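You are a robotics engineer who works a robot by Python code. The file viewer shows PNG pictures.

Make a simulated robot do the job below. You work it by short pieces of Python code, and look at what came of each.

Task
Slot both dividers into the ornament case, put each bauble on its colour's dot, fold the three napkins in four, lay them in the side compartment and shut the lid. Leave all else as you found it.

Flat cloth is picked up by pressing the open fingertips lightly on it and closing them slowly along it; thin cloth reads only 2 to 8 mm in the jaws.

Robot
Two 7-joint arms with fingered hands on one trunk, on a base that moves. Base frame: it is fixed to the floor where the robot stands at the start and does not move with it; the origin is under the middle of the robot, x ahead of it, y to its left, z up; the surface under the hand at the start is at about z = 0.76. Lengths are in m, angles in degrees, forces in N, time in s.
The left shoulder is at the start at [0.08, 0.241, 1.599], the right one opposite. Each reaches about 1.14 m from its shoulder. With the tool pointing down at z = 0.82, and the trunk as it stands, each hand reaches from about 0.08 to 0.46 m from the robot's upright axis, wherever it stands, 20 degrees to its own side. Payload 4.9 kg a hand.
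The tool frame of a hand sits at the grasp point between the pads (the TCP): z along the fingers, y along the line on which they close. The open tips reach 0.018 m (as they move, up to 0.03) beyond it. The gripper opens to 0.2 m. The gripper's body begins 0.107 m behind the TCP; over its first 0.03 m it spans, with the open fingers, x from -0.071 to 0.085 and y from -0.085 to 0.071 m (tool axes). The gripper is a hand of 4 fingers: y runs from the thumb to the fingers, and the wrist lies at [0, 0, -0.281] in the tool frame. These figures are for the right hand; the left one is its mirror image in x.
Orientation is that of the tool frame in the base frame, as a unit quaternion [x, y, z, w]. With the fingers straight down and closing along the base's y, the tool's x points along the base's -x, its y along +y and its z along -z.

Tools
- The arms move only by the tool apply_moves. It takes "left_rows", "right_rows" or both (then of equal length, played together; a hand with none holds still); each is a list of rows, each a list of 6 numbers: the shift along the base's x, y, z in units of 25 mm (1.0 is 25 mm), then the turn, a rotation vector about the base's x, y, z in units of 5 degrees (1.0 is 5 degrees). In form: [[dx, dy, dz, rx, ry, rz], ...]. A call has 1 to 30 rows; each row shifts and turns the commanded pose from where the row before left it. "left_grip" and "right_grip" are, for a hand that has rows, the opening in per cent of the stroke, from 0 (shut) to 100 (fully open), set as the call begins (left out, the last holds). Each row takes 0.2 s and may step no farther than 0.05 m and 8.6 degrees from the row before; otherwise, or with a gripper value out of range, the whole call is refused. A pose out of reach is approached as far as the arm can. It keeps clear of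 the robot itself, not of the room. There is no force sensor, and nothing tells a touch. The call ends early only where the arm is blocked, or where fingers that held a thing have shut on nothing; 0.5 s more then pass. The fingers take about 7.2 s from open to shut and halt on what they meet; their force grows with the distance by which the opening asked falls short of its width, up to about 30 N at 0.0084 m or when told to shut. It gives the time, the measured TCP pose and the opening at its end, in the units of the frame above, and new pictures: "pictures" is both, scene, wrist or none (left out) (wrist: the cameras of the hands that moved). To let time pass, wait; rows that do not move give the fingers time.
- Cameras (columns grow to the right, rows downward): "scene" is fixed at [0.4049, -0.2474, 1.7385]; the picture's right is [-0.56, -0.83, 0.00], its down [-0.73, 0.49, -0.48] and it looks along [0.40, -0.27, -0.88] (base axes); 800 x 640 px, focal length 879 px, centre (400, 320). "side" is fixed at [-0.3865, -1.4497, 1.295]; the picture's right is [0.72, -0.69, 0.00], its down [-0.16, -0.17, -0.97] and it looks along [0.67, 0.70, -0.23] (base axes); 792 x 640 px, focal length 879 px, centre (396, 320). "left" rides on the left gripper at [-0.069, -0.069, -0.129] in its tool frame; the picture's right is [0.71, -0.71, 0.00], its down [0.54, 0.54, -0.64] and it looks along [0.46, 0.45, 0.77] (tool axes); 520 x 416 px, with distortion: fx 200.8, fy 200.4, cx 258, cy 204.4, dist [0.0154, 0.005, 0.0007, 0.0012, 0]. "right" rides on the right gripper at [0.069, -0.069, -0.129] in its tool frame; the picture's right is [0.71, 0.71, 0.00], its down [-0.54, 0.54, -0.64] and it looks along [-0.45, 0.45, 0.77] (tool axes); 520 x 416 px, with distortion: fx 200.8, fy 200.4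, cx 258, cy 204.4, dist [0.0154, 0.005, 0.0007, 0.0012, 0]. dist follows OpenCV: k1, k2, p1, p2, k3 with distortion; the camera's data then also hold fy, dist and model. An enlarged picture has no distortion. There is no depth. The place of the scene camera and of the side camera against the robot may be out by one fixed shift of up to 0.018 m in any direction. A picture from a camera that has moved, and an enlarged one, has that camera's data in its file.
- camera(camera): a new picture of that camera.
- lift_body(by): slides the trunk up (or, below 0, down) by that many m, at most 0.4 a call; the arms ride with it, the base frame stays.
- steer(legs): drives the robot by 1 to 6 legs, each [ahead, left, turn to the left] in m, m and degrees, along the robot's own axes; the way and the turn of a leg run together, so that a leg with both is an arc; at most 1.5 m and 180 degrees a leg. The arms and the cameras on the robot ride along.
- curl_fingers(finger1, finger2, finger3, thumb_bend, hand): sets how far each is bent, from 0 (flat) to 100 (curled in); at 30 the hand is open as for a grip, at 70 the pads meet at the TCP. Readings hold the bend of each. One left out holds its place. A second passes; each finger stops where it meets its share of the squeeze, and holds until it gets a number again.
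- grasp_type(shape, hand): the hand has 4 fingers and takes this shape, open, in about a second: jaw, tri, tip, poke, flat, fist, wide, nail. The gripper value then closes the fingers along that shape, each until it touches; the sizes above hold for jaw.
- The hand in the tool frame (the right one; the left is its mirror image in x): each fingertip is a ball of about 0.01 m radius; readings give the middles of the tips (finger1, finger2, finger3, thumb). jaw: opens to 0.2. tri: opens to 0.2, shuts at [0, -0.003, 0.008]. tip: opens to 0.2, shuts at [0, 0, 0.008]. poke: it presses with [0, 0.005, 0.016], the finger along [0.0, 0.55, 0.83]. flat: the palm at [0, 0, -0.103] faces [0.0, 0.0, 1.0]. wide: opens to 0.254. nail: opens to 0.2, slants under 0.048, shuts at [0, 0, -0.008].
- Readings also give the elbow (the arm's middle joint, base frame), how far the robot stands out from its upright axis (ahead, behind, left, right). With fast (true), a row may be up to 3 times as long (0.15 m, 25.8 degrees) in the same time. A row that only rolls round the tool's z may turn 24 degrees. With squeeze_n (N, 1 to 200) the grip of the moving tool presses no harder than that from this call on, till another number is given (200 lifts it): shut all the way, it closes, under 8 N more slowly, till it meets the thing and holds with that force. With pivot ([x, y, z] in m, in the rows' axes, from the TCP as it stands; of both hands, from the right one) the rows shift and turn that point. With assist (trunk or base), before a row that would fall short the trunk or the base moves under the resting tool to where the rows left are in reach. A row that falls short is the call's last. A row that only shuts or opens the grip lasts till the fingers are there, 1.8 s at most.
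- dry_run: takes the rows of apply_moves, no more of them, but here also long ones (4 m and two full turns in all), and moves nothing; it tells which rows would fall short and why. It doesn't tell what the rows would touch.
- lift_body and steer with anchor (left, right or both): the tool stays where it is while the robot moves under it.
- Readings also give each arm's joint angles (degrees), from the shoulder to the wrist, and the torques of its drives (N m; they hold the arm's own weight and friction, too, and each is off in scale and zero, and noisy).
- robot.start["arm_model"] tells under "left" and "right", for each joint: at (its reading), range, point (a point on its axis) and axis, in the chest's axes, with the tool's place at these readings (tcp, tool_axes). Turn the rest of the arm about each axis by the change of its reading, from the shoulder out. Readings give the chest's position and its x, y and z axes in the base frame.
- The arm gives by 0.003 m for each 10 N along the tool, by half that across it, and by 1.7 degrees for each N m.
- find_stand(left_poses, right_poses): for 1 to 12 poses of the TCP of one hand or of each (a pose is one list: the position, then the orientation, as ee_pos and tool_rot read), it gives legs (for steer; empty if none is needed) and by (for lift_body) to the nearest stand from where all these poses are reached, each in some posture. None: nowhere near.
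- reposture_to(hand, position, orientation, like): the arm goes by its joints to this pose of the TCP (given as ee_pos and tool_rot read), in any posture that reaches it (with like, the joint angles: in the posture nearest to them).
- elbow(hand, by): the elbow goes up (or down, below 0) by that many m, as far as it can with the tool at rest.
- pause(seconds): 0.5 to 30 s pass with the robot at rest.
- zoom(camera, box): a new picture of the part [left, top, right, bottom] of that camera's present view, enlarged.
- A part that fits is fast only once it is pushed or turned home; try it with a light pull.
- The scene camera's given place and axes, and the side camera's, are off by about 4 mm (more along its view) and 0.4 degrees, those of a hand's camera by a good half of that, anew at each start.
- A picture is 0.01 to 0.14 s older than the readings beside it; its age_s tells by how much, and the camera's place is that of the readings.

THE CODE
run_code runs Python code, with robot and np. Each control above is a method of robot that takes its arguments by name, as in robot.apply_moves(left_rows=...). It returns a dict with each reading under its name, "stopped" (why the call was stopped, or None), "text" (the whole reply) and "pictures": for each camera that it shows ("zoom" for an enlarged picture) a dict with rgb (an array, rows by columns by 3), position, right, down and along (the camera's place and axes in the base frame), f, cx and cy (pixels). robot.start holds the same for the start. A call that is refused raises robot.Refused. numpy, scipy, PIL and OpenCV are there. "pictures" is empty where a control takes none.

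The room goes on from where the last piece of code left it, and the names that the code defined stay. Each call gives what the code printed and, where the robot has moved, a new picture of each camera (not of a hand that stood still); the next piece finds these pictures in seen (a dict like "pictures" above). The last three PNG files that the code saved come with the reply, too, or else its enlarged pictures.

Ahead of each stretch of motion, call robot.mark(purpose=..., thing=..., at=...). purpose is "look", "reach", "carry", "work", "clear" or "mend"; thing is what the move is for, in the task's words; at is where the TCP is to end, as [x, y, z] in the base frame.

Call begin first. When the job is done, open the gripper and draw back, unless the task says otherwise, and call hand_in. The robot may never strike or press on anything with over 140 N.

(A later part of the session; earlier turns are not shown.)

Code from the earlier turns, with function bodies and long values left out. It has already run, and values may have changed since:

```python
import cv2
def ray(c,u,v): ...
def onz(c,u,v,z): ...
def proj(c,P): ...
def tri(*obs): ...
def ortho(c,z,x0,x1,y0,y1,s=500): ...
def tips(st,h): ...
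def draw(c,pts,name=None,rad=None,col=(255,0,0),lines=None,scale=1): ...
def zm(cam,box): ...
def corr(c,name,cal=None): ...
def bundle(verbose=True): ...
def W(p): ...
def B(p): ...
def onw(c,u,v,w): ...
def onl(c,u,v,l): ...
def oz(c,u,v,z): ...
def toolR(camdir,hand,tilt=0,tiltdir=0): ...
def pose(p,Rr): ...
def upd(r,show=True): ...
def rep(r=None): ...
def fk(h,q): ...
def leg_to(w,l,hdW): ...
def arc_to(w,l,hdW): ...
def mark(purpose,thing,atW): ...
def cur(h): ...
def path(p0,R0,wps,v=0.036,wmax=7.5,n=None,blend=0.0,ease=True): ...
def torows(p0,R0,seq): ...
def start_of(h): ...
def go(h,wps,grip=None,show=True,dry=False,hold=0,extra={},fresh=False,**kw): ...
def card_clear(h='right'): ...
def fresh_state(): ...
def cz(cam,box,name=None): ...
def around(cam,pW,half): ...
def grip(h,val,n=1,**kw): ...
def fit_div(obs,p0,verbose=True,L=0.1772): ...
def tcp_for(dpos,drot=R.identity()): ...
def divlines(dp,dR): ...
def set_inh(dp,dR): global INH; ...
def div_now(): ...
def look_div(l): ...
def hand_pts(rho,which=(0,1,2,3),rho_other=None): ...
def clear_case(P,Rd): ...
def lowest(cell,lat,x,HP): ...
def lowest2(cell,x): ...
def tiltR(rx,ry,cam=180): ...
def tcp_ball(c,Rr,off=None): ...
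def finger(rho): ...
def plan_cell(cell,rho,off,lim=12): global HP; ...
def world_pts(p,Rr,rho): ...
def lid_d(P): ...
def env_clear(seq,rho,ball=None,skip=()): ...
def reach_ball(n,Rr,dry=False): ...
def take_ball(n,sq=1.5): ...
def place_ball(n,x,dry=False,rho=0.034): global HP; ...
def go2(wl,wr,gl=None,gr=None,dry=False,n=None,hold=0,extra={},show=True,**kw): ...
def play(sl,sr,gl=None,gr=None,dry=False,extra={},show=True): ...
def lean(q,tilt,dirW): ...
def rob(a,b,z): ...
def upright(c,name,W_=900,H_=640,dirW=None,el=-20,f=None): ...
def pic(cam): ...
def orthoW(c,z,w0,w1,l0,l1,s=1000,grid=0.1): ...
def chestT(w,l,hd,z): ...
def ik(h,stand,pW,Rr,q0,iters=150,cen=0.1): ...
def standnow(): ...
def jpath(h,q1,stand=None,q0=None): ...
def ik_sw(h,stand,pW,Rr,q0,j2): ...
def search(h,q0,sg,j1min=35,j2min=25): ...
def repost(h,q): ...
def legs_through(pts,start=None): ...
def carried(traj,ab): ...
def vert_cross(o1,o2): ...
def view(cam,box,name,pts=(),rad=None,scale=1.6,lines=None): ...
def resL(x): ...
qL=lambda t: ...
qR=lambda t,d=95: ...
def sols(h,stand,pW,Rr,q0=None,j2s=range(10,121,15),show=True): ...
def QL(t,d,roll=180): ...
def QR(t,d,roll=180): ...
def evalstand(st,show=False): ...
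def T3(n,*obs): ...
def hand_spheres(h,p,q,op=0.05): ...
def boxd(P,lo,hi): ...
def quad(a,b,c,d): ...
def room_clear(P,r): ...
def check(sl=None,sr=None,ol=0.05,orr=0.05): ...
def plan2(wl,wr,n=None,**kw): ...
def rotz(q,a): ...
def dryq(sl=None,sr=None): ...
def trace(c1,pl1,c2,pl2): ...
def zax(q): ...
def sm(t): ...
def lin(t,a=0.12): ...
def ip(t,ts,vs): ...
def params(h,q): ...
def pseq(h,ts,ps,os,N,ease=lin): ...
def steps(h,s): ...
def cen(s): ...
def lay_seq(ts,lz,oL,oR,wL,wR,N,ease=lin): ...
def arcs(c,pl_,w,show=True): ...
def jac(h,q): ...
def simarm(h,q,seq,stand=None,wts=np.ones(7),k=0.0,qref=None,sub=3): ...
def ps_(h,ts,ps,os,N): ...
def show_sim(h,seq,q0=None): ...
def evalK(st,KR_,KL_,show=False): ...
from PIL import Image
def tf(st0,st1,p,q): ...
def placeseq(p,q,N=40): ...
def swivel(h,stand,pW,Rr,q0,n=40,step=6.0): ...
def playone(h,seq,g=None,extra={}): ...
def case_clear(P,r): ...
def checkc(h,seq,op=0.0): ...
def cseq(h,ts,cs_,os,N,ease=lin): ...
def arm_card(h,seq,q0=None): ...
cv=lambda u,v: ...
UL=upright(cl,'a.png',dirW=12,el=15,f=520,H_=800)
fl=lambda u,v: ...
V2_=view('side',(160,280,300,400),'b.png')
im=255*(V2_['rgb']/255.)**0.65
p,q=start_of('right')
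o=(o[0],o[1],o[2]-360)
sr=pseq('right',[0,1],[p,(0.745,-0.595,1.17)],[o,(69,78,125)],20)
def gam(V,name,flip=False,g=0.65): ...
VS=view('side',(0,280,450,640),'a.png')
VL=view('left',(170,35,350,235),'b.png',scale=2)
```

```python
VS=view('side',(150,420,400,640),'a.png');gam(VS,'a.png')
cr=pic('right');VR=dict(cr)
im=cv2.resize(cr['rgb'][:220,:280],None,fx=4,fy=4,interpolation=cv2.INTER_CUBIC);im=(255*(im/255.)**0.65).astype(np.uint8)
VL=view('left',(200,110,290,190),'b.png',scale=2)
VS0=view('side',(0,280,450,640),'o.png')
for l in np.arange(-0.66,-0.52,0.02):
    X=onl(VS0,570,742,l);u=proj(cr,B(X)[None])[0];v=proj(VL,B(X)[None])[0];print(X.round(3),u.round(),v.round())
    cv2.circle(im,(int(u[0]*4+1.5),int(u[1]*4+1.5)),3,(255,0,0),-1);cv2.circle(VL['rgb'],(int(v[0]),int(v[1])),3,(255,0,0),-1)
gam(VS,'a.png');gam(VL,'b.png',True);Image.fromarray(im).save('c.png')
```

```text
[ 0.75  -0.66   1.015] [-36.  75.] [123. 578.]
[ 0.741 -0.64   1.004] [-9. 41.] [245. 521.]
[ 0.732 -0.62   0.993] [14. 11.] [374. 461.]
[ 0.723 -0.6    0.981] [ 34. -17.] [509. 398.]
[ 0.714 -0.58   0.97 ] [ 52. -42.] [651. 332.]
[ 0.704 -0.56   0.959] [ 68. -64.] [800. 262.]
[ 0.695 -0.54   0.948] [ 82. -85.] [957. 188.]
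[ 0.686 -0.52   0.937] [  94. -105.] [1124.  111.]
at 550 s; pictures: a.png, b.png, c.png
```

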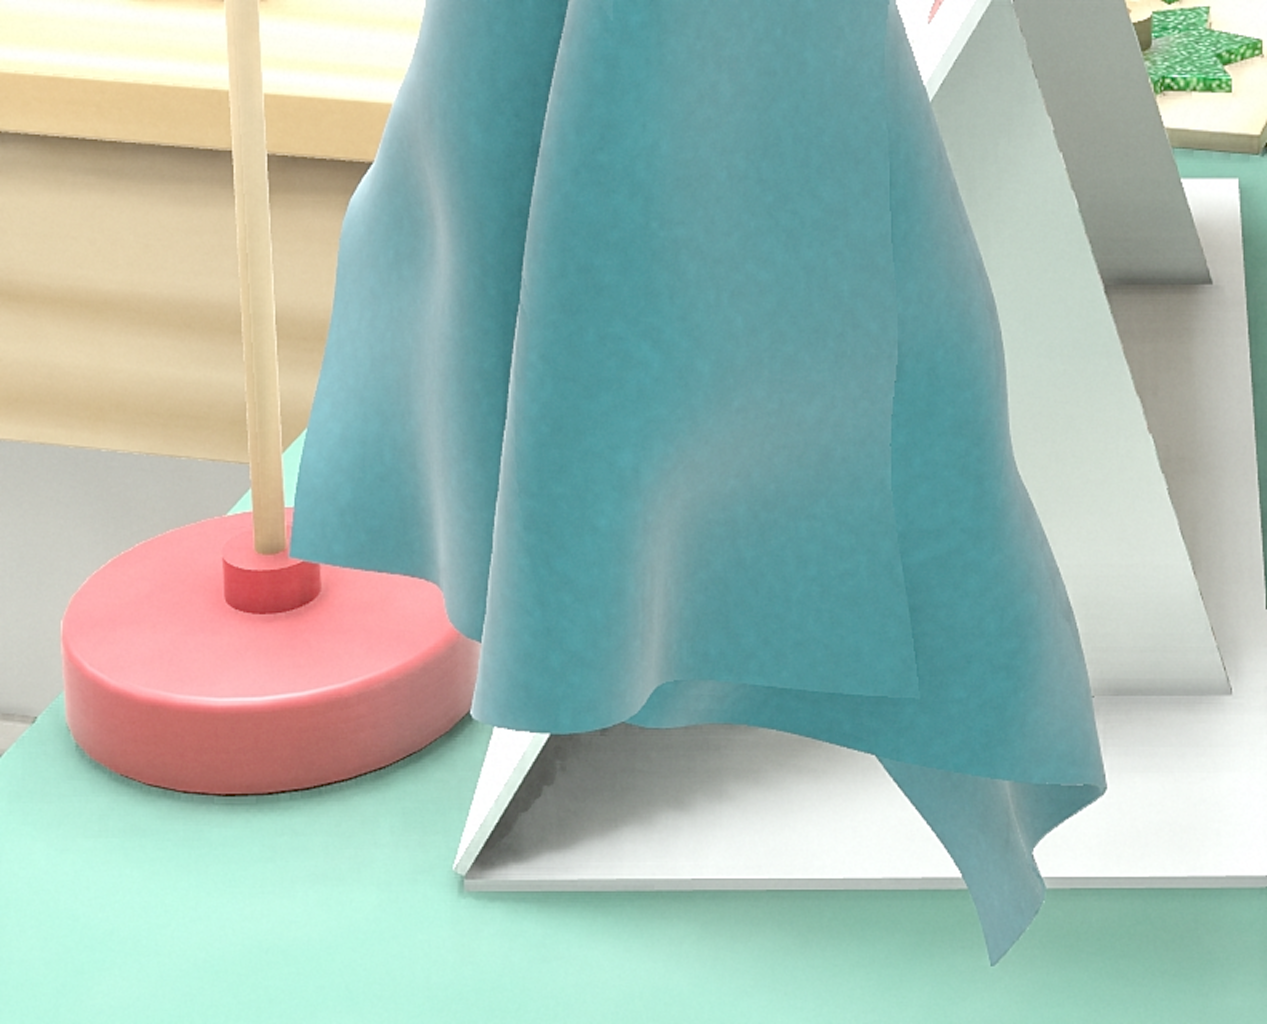

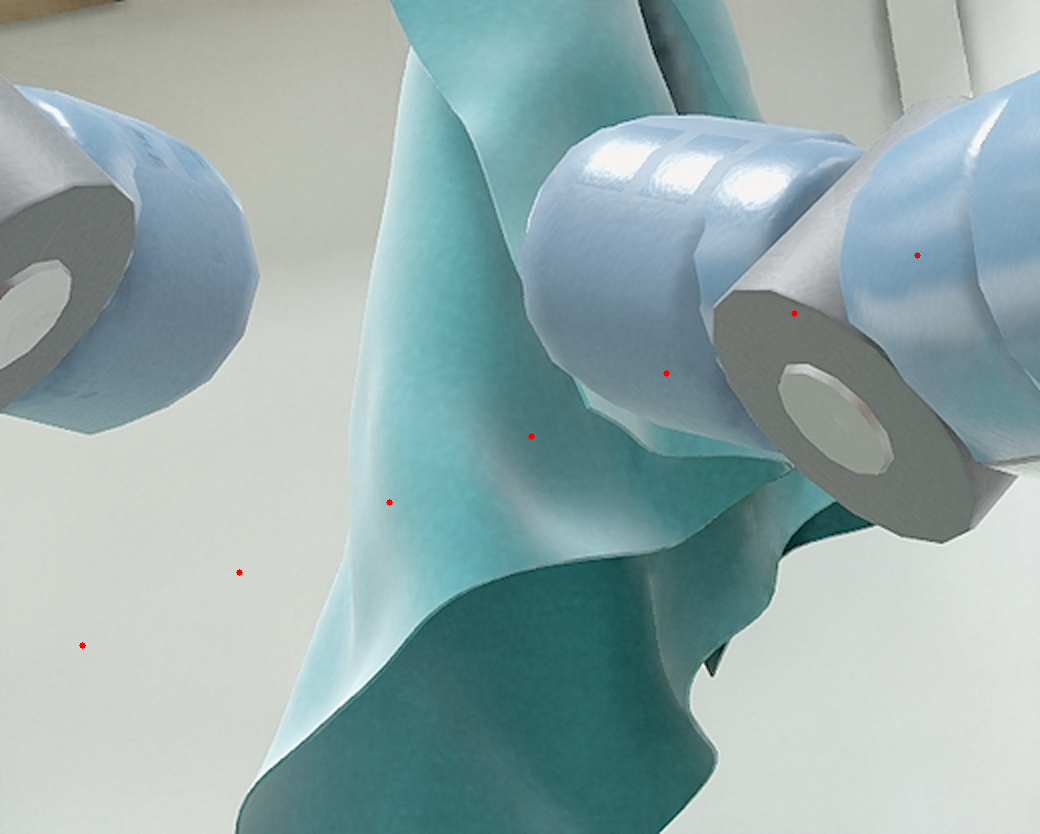

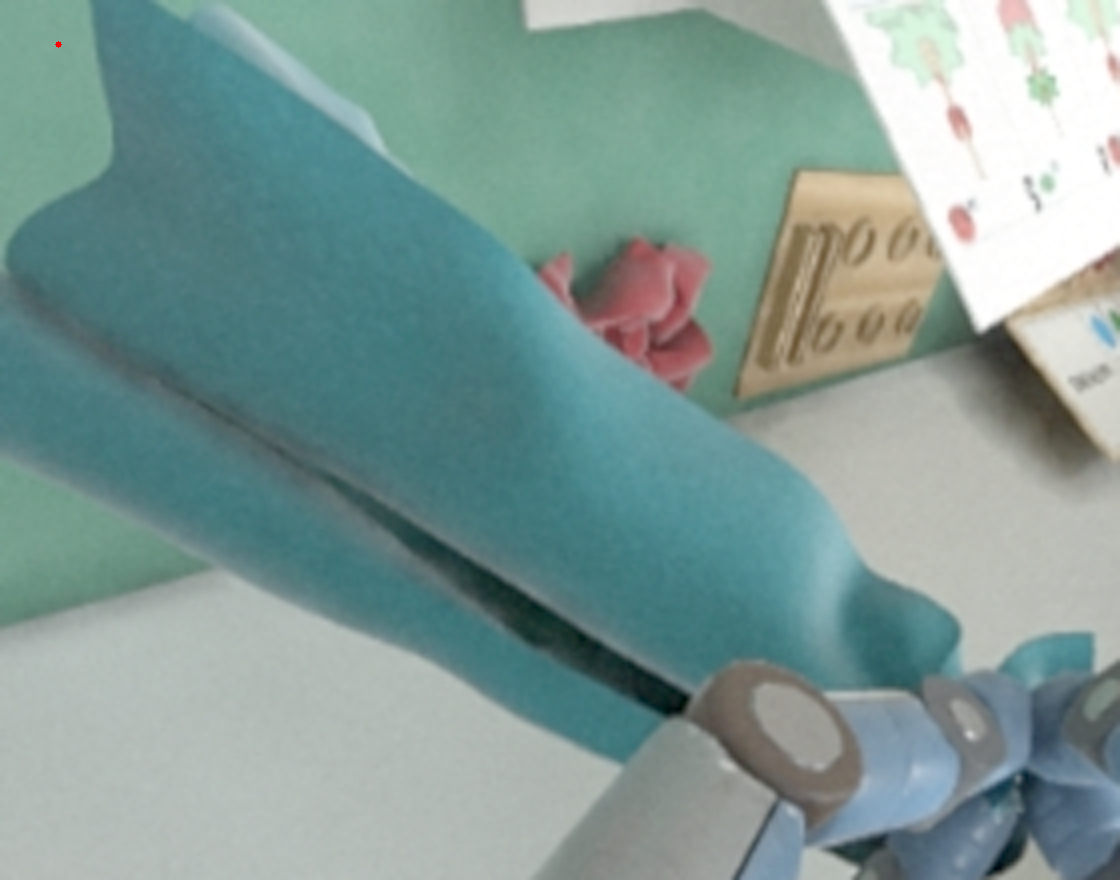

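```python
F=lambda L:[(1039-u,833-v) for u,v in L]
N=T3('N',(VS,291,557),(VL,*F([(587,407)])[0]))
hem=trace(VS,[(360,567),(425,578),(447,610),(480,640)],VL,F([(587,407),(620,425),(655,452),(720,459),(790,465)]))
up=trace(VS,[(300,460),(320,360),(340,235),(385,135),(420,20)],VL,F([(587,407),(545,340),(520,260),(495,200),(470,130),(440,85),(410,45),(392,0)]))
T3('r-loop',(VS,480,640),(cr,3,62))
for u,v in [(560,562),(400,635),(245,800),(660,548)]:
    p,d=ray(VL,*F([(u,v)])[0]);p=W(p);d=W(d)
    print((u,v),[ ((p+d*(w-p[0])/d[0]).round(3).tolist(),proj(VS,B(p+d*(w-p[0])/d[0])[None])[0].round().tolist(),(4*proj(cr,B(p+d*(w-p[0])/d[0])[None])[0]).round().tolist()) for w in (0.73,0.75,0.77,0.79)])
```

```text
N [ 0.726  -0.6084  0.9862] [0.1 0.1] d from L 0.187 R 0.186
(360, 567) [ 0.7384 -0.6109  0.9872] 0.0
(425, 578) [ 0.7496 -0.6127  0.9874] 0.0
(447, 610) [ 0.7564 -0.6209  0.9871] 0.0
(480, 640) [ 0.7652 -0.6302  0.988 ] 0.0
(300, 460) [ 0.7253 -0.6019  0.9993] 0.0
(320, 360) [ 0.7276 -0.5977  1.0143] 0.1
(340, 235) [ 0.7291 -0.5914  1.0327] 0.1
(385, 135) [ 0.7348 -0.5854  1.0472] 0.1
(420, 20) [ 0.7375 -0.5762  1.0632] 0.1
r-loop [ 0.7648 -0.6304  0.9875] [0.7 0.7] d from L 0.223 R 0.188
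(560, 562) [([0.73, -0.602, 0.964], [339.0, 670.0], [26.0, -102.0]), ([0.75, -0.597, 0.97], [470.0, 629.0], [152.0, 92.0]), ([0.77, -0.591, 0.977], [602.0, 588.0], [243.0, 235.0]), ([0.79, -0.586, 0.983], [733.0, 546.0], [313.0, 347.0])]
(400, 635) [([0.73, -0.576, 0.955], [403.0, 640.0], [180.0, -95.0]), ([0.75, -0.569, 0.961], [533.0, 599.0], [277.0, 74.0]), ([0.77, -0.562, 0.967], [663.0, 557.0], [350.0, 202.0]), ([0.79, -0.555, 0.973], [792.0, 516.0], [407.0, 303.0])]
(245, 800) [([0.73, -0.552, 0.933], [464.0, 687.0], [227.0, -148.0]), ([0.75, -0.543, 0.938], [592.0, 650.0], [313.0, 9.0]), ([0.77, -0.534, 0.942], [718.0, 614.0], [378.0, 130.0]), ([0.79, -0.526, 0.947], [844.0, 577.0], [429.0, 226.0])]
(660, 548) [([0.73, -0.618, 0.964], [298.0, 717.0], [-129.0, -139.0]), ([0.75, -0.613, 0.971], [430.0, 678.0], [28.0, 81.0]), ([0.77, -0.609, 0.977], [563.0, 639.0], [138.0, 239.0]), ([0.79, -0.605, 0.984], [696.0, 599.0], [220.0, 360.0])]
at 550 s; pictures: none, as the robot has not moved
```

```python
def unit(v): v=np.array(v,float);return v/np.linalg.norm(v)
def graspose(h,N,e1,e2,a,b1,b2,rollguess):
    "hand axis at angle a from e1 towards e2 in the flap plane; pinch centre N+b1*e1+b2*e2"
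    e1=unit(e1);e2=unit(e2);n=unit(np.cross(e1,e2));u=np.cross(n,e1)
    z=np.cos(np.radians(a))*e1+np.sin(np.radians(a))*u
    t=np.degrees(np.arccos(-z[2]));d=np.degrees(np.arctan2(z[1],z[0]));Q=QL if h=='left' else QR
    sx=1 if h=='right' else -1;best=None
    for rl in np.arange(rollguess-44,rollguess+45,1.0):
        cam=W(Q(t,d,rl).apply([sx*0.7071,-0.7071,0]));sc=min(abs(cam@n),abs(np.cross(z,cam)@n))
        if best is None or sc<best[0]: best=(sc,rl)
    c=N+b1*e1+b2*e2;print('lean %.0f dir %.0f roll %.0f'%(t,d,best[1]),'centre',c.round(4),'normal',n.round(2))
    return c,z,(t,d,best[1])
c,z,oG=graspose('left',N,hem[1]-N,up[2]-N,20,0.02,0.018,190)
sl=cseq('left',[0,1],[c-0.065*z],[oG],10);print(steps('left',sl));check(sl,None,0.044,0.01);show_sim('left',sl)
r=playone('left',sl,g=22)
VS=view('side',(60,400,330,620),'a.png');gam(VS,'a.png')
VL=view('left',(200,110,320,230),'b.png',scale=2);gam(VL,'b.png',True)
```

```text
lean 112 dir -3 roll 202 centre [ 0.7468 -0.6058  1.0041] normal [-0.18 -0.92  0.35]
(np.float64(0.016), np.float64(5.0))
clear: {'Ltable': (0.054, 9), 'Rshelf': (0.027, 9)}
left end [  40.   48. -124.   90. -105.  -54.  125.] elbow [ 0.09 -0.42  1.07] min margin [45. 76.  4. 27. 59. 54. 47.] J2 range 41.0 48.0
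ok t 553.3 left tcp [ 0.6783 -0.6022  0.9769] err mm [-0.7  0.2 -0.3] grip 0.0435 elbow [ 0.091 -0.426  1.074] q [39.8, 47.7, -124.6, 90.6, -104.4, -54.1, 123.8] chest 1.3921
at 553 s; pictures: scene, left, side, a.png, b.png
```

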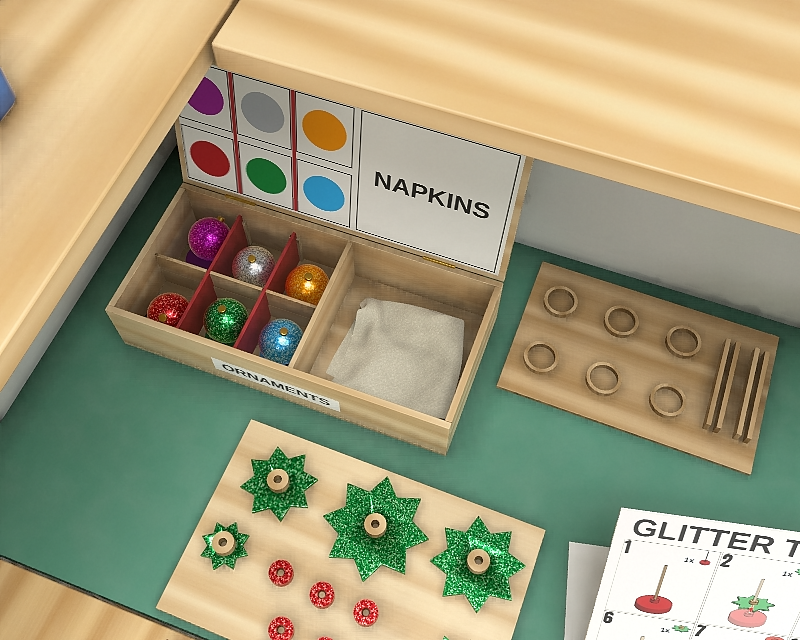

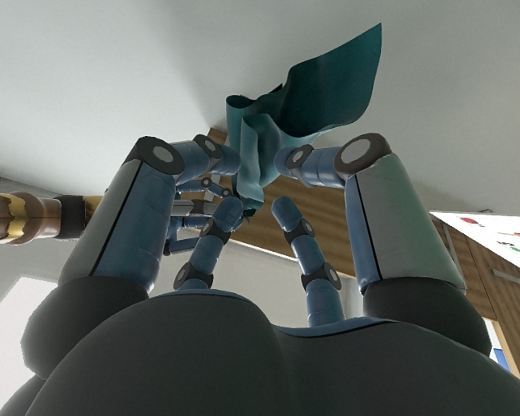

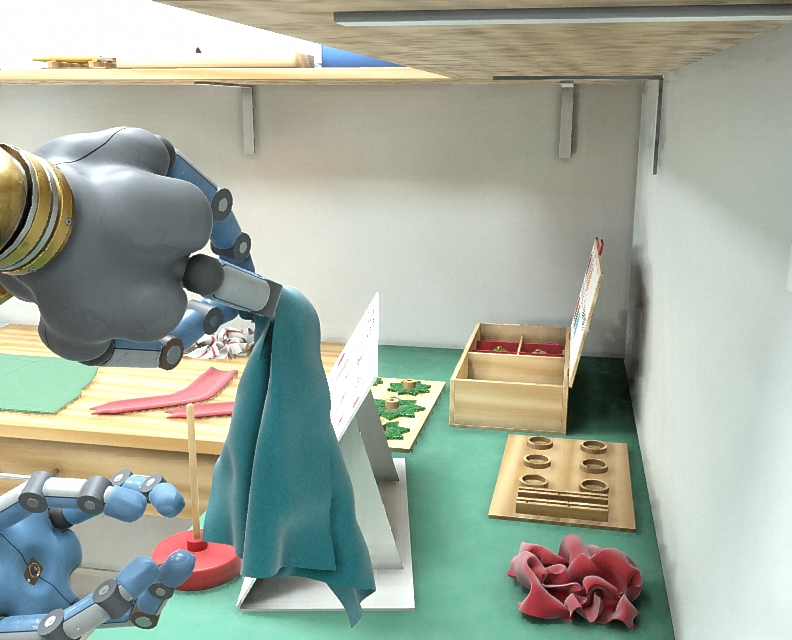

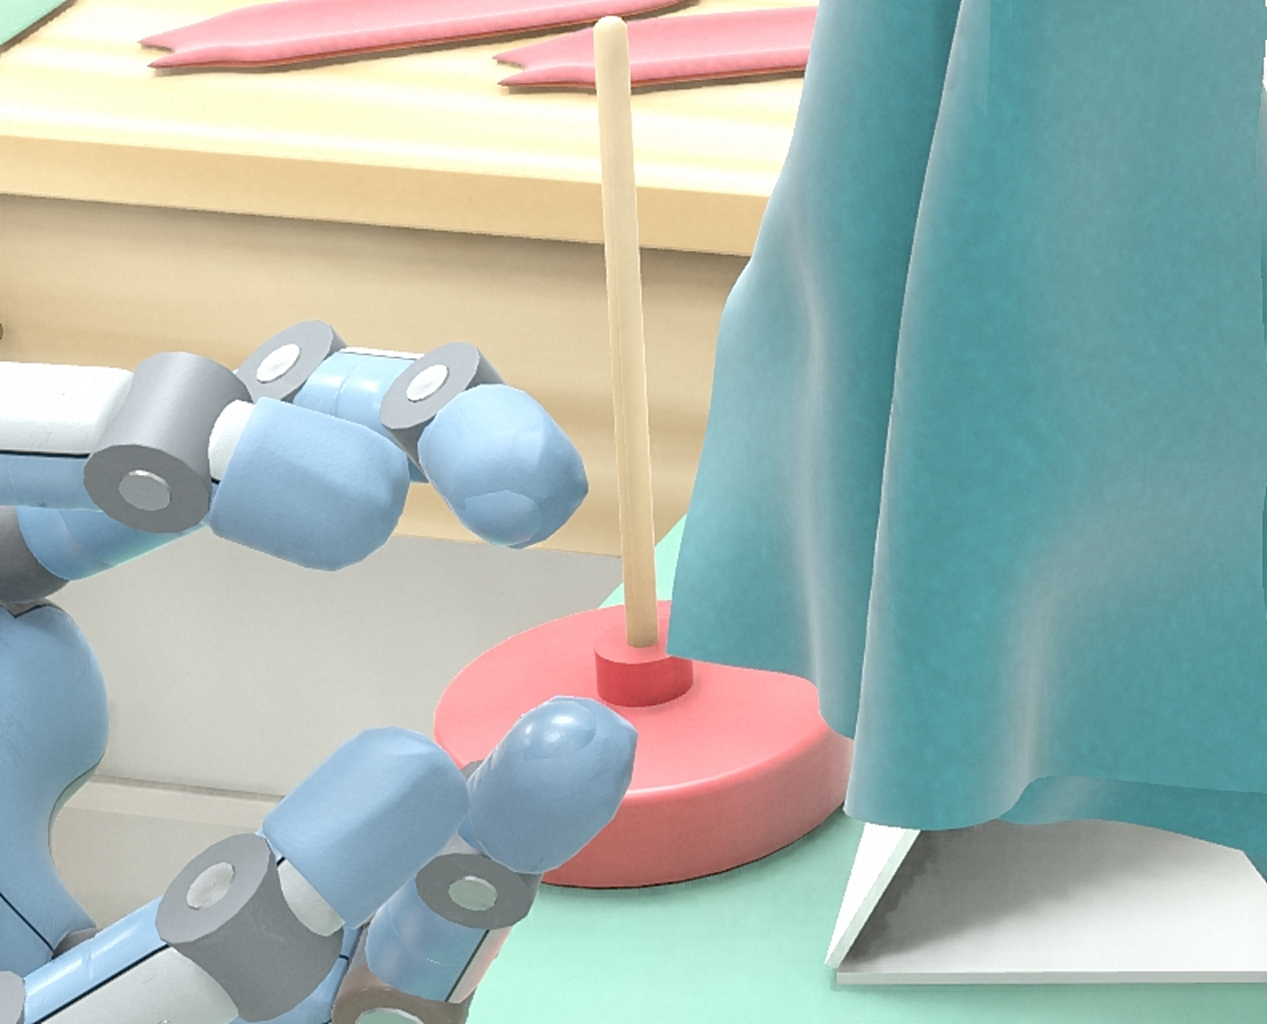

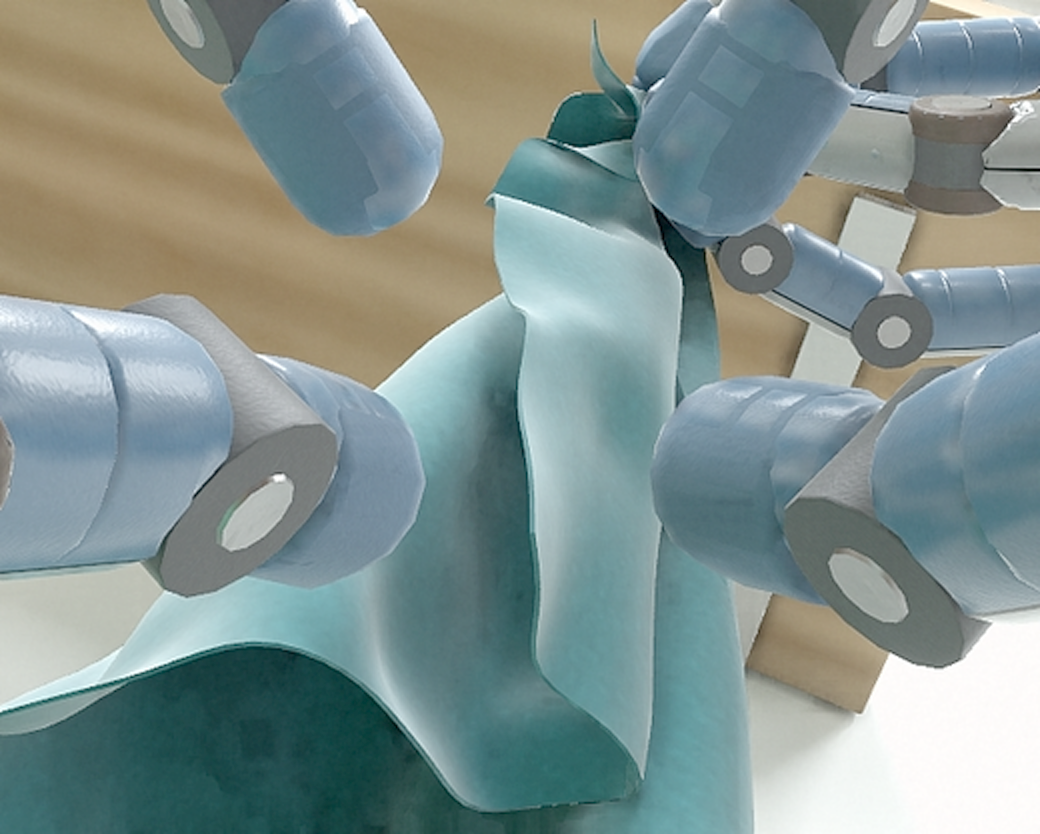

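```python
mark('reach','blue napkin',c-0.008*z)
sl=cseq('left',[0,1],[c],[oG],6,ease=lambda x:x*x*(3-2*x))
r=playone('left',sl)
r=grip('left',0,squeeze_n=12)
VS=view('side',(100,400,370,620),'a.png');gam(VS,'a.png')
VL=view('left',(200,110,320,230),'b.png',scale=2);gam(VL,'b.png',True)
```

```text
ok t 555.0 left tcp [ 0.739  -0.606   1.0003] err mm [-0.3 -0.5 -0.8] grip 0.0435 elbow [ 0.136 -0.438  1.076] q [32.1, 47.4, -116.0, 86.5, -101.8, -50.5, 123.6] chest 1.3919
None t 557.6 tcp [ 0.7393 -0.6058  1.0004] grip 0.0 [66.0, 67.0, 68.0, 70.0] [[-0.0096, 0.0021, 0.0134], [-0.0006, 0.0137, 0.0115], [0.0104, -0.0012, 0.0111], [0.0, -0.0105, 0.0099]]
at 561 s; pictures: scene, left, side, a.png, b.png
```

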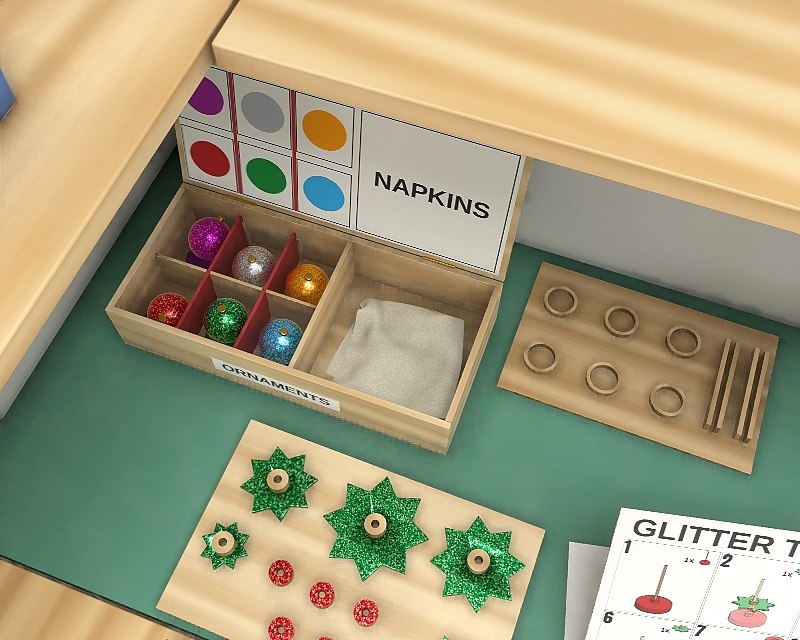

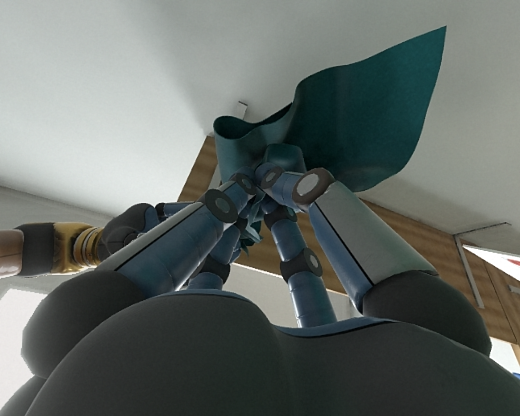

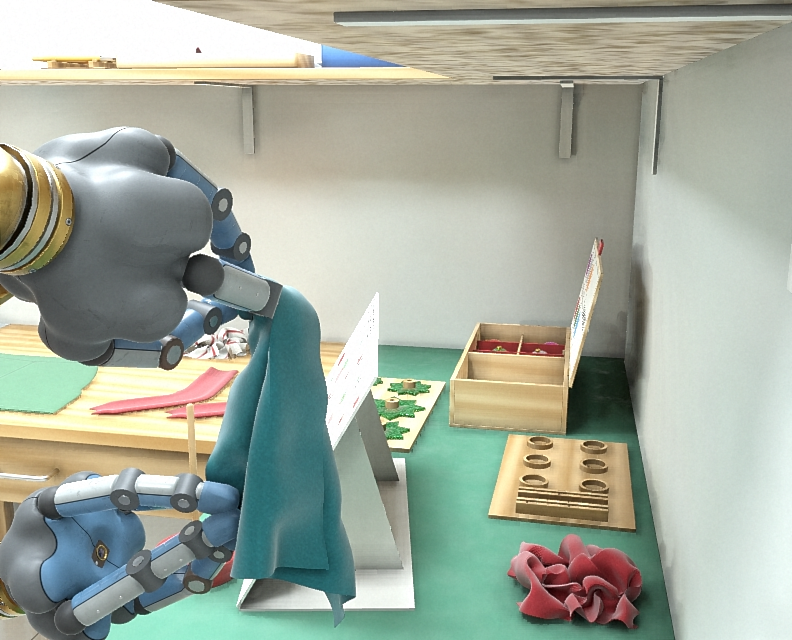

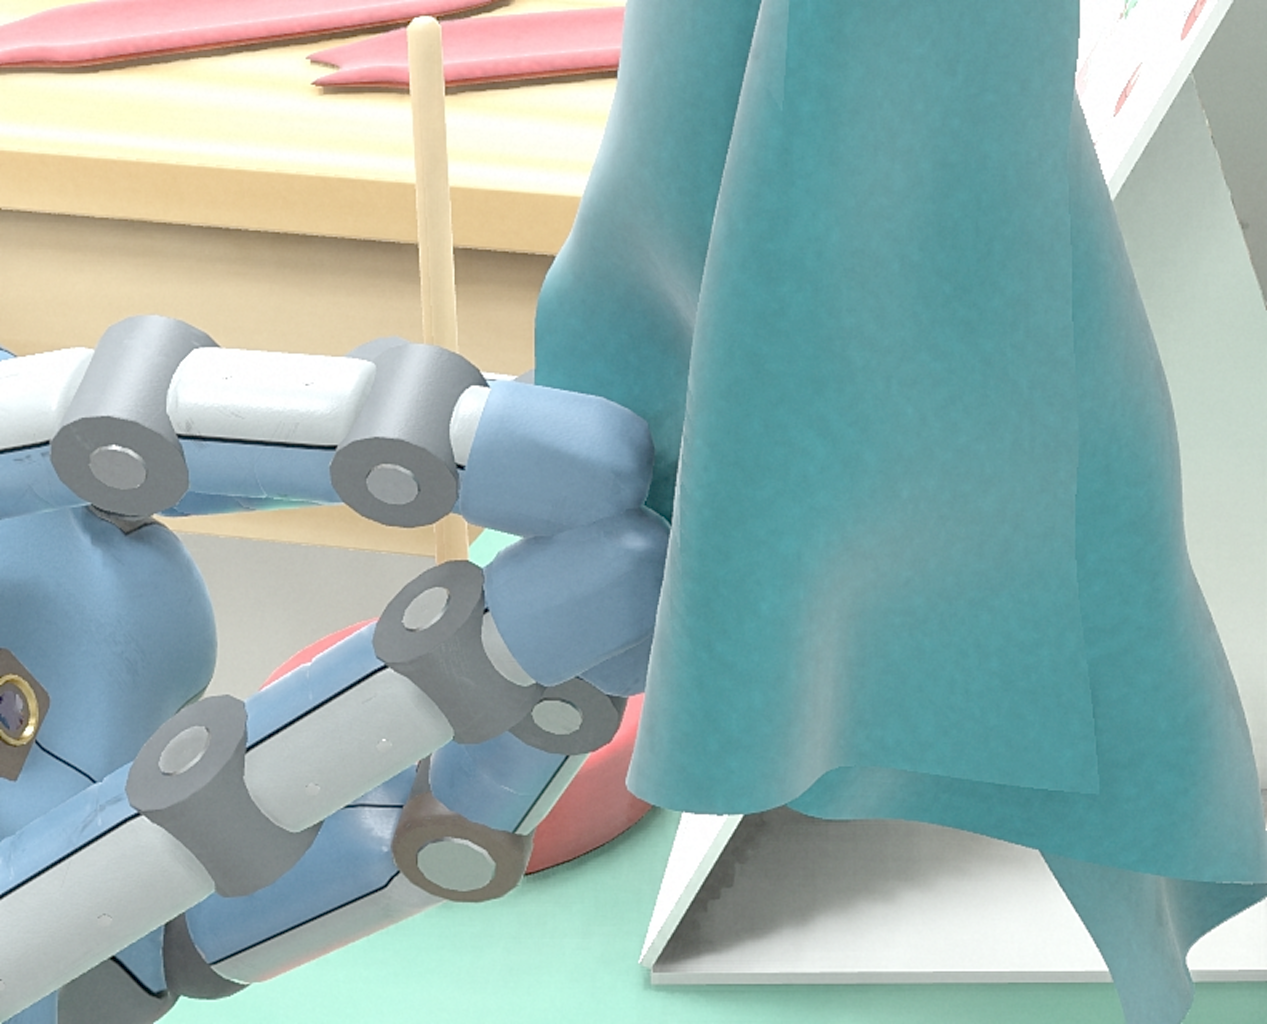

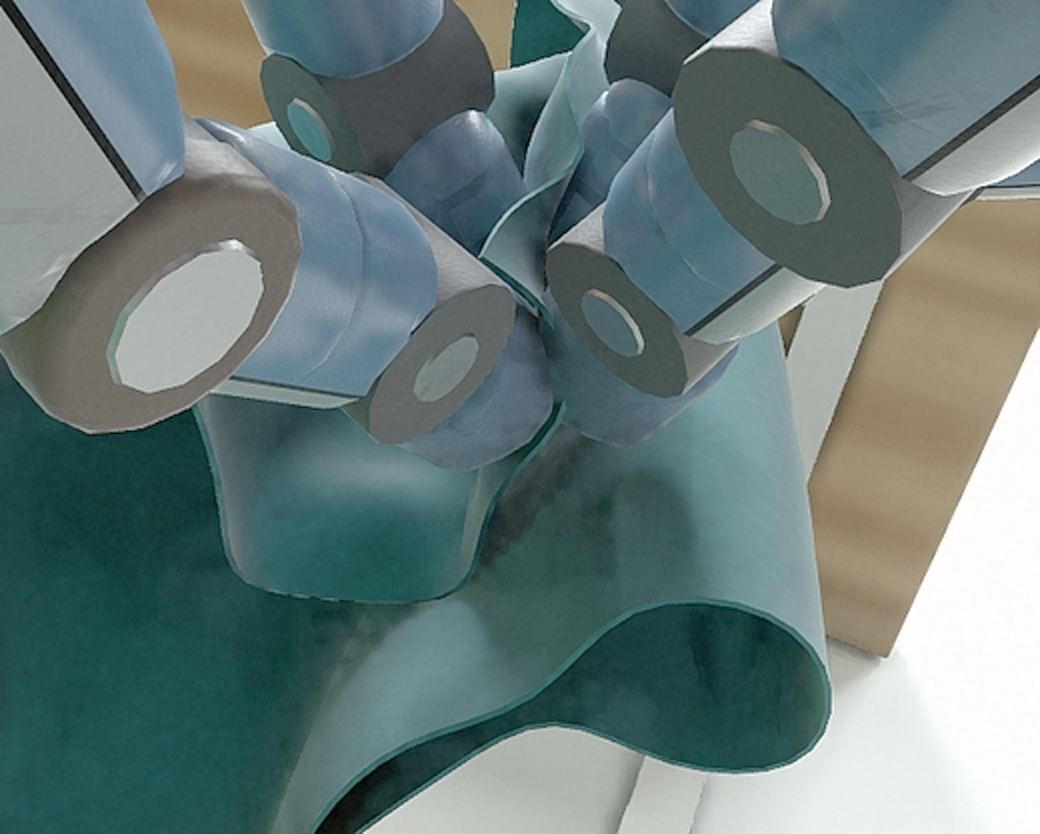

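```python
sl=cseq('left',[0,0.5,1],[(0.665,-0.59,1.05),(0.665,-0.575,1.15)],[(95,5,160),(78,12,110)],16)
sr=cseq('right',[0,0.5,1],[(0.785,-0.61,1.14),(0.79,-0.64,1.07)],[(70,78,95),(75,75,60)],16)
print(steps('left',sl),steps('right',sr));check(sl,sr,0.0,0.01);ql_=show_sim('left',sl);qr_=show_sim('right',sr)
print([round(float(np.linalg.norm(cen(a)-cen(b))),3) for a,b in zip(sl,sr)])
```

```text
(np.float64(0.018), np.float64(7.8)) (np.float64(0.013), np.float64(5.5))
clear: {'Rshelf': (0.025, 1), 'LR': (0.074, 11)}
left end [  33.   83. -116.  133.  -15.  -70.  -15.] elbow [ 0.16 -0.31  1.32] min margin [55. 41. 24. 14. 63. 45. 50.] J2 range 46.0 83.0
right end [ 17.  -1.   2. 125.  52. -68.  33.] elbow [ 0.39 -1.07  0.95] min margin [ 90.  65. 141.  15. 112.  32. 139.] J2 range -1.0 11.0
[0.163, 0.161, 0.159, 0.158, 0.159, 0.158, 0.156, 0.151, 0.144, 0.138, 0.133, 0.132, 0.136, 0.146, 0.157, 0.162]
at 561 s; pictures: none, as the robot has not moved
```

```python
mark('carry','blue napkin',(0.665,-0.575,1.15))
r=play(sl,sr)
VS=view('side',(0,200,500,600),'a.png');gam(VS,'a.png')
VL=view('left',(130,60,390,268),'b.png',scale=2);gam(VL,'b.png')
```

```text
ok t 564.7 chest 1.3924
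  left tcp [ 0.658  -0.5774  1.1506] err mm [ 0.7 -0.7 -1.1] rot 0.5 grip 0.0 elbow [ 0.149 -0.312  1.316] q [34.3, 82.4, -115.4, 133.3, -15.5, -69.3, -16.1]
  right tcp [ 0.7869 -0.6471  1.0726] err mm [-1.1  0.4  0.5] rot 0.3 grip 0.0043 elbow [ 0.385 -1.07   0.945] q [16.3, -1.4, 1.9, 126.2, 52.1, -67.7, 32.9]
at 567 s; pictures: scene, right, left, side, a.png, b.png
```

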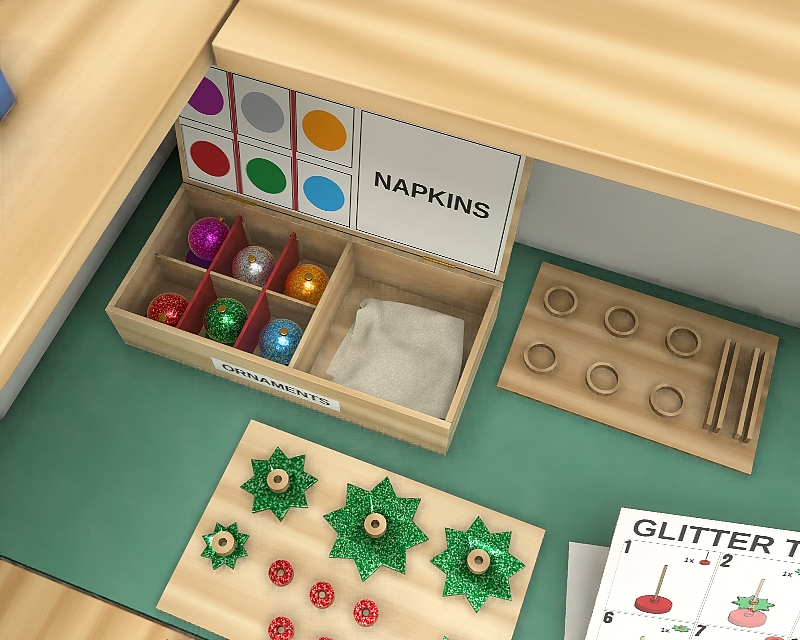

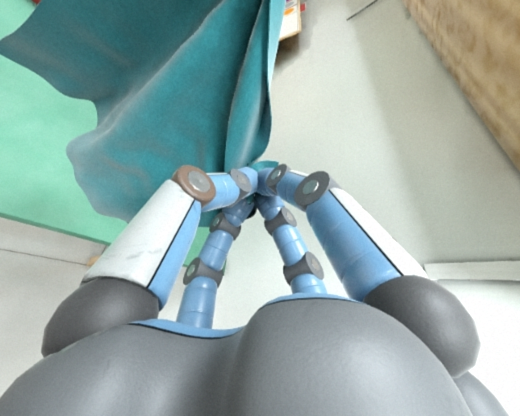

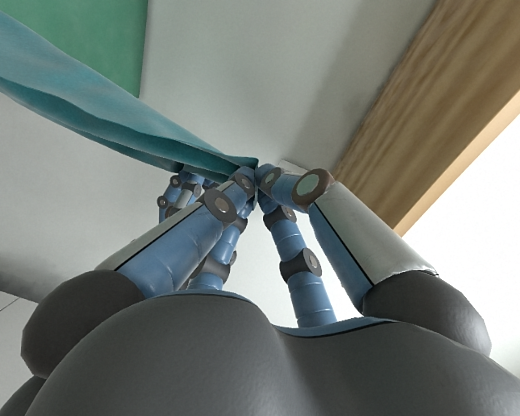

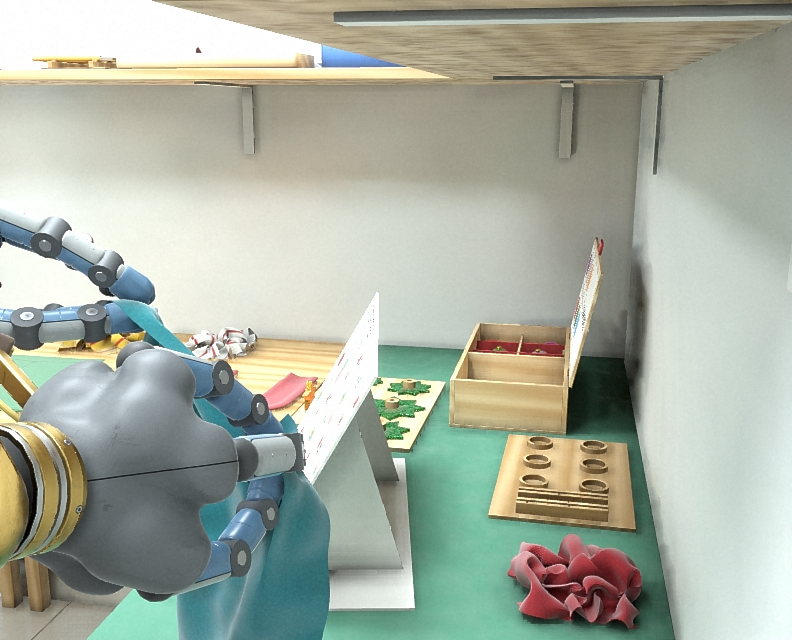

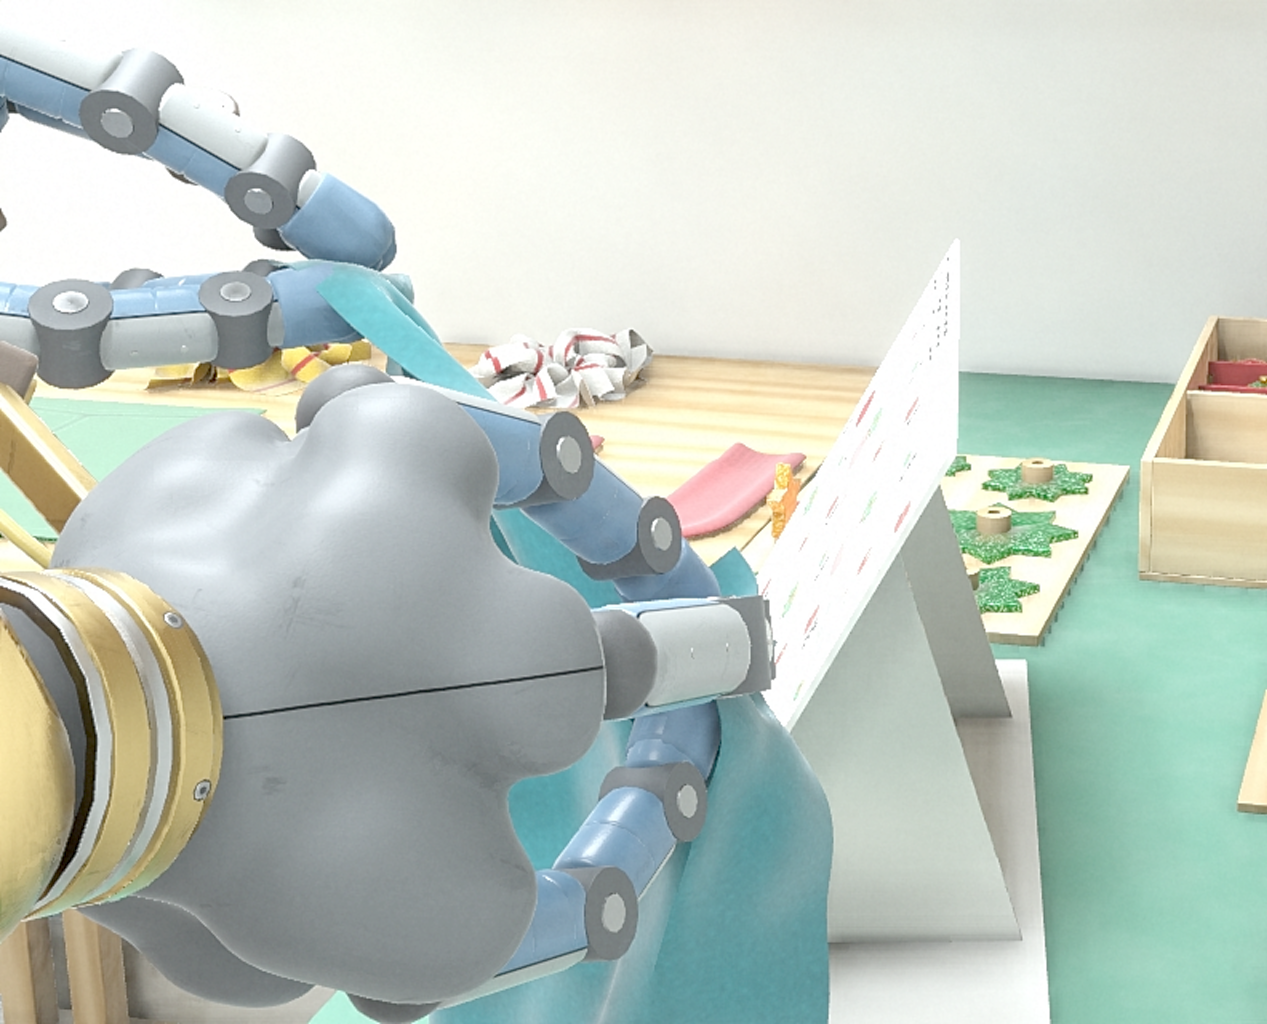

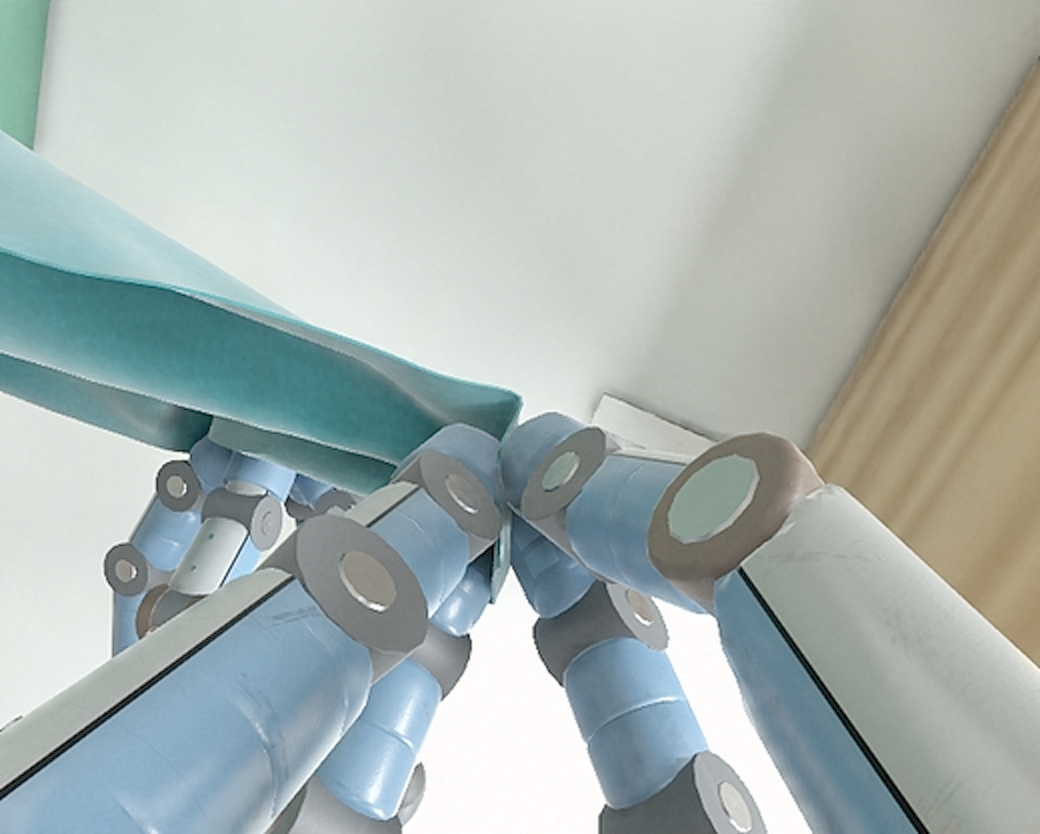

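```python
sl=cseq('left',[0,0.3,1],[(0.665,-0.575,1.15),(0.71,-0.575,1.20)],[(78,12,110),(75,12,110)],16)
for tgt,o in [((0.71,-0.74,0.90),(95,75,0)),((0.69,-0.73,0.90),(95,60,0)),((0.73,-0.75,0.90),(95,88,0))]:
    sr=cseq('right',[0,0.2,0.45,1],[(0.79,-0.645,1.07),(0.775,-0.71,1.05),tgt],[(75,75,60),(80,75,45),o],16)
    print(steps('left',sl),steps('right',sr));check(sl,sr,0.0,0.044);qr_=show_sim('right',sr)
ql_=show_sim('left',sl)
```

```text
(np.float64(0.011), np.float64(0.5)) (np.float64(0.028), np.float64(6.8))
clear: {}
right end [ 26. -21.   3. 105. 100. -61.  35.] elbow [ 0.24 -1.12  0.96] min margin [ 81.  45. 141.  20.  64.  46. 134.] J2 range -21.0 -1.0
(np.float64(0.011), np.float64(0.5)) (np.float64(0.03), np.float64(7.3))
clear: {}
right end [ 31. -30.  -7. 110. 105. -42.  24.] elbow [ 0.17 -1.12  0.99] min margin [ 76.  36. 140.  20.  59.  46. 133.] J2 range -30.0 -1.0
(np.float64(0.011), np.float64(0.5)) (np.float64(0.027), np.float64(7.3))
clear: {}
right end [ 25. -11.  10.  97.  98. -79.  40.] elbow [ 0.32 -1.1   0.95] min margin [ 82.  52. 137.  20.  66.  36. 132.] J2 range -14.0 -1.0
left end [  30.   88. -107.  130.   -1.  -67.  -18.] elbow [ 0.19 -0.32  1.37] min margin [ 73.  36.  32.  14. 149.  46. 154.] J2 range 82.0 88.0
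at 567 s; pictures: none, as the robot has not moved
```

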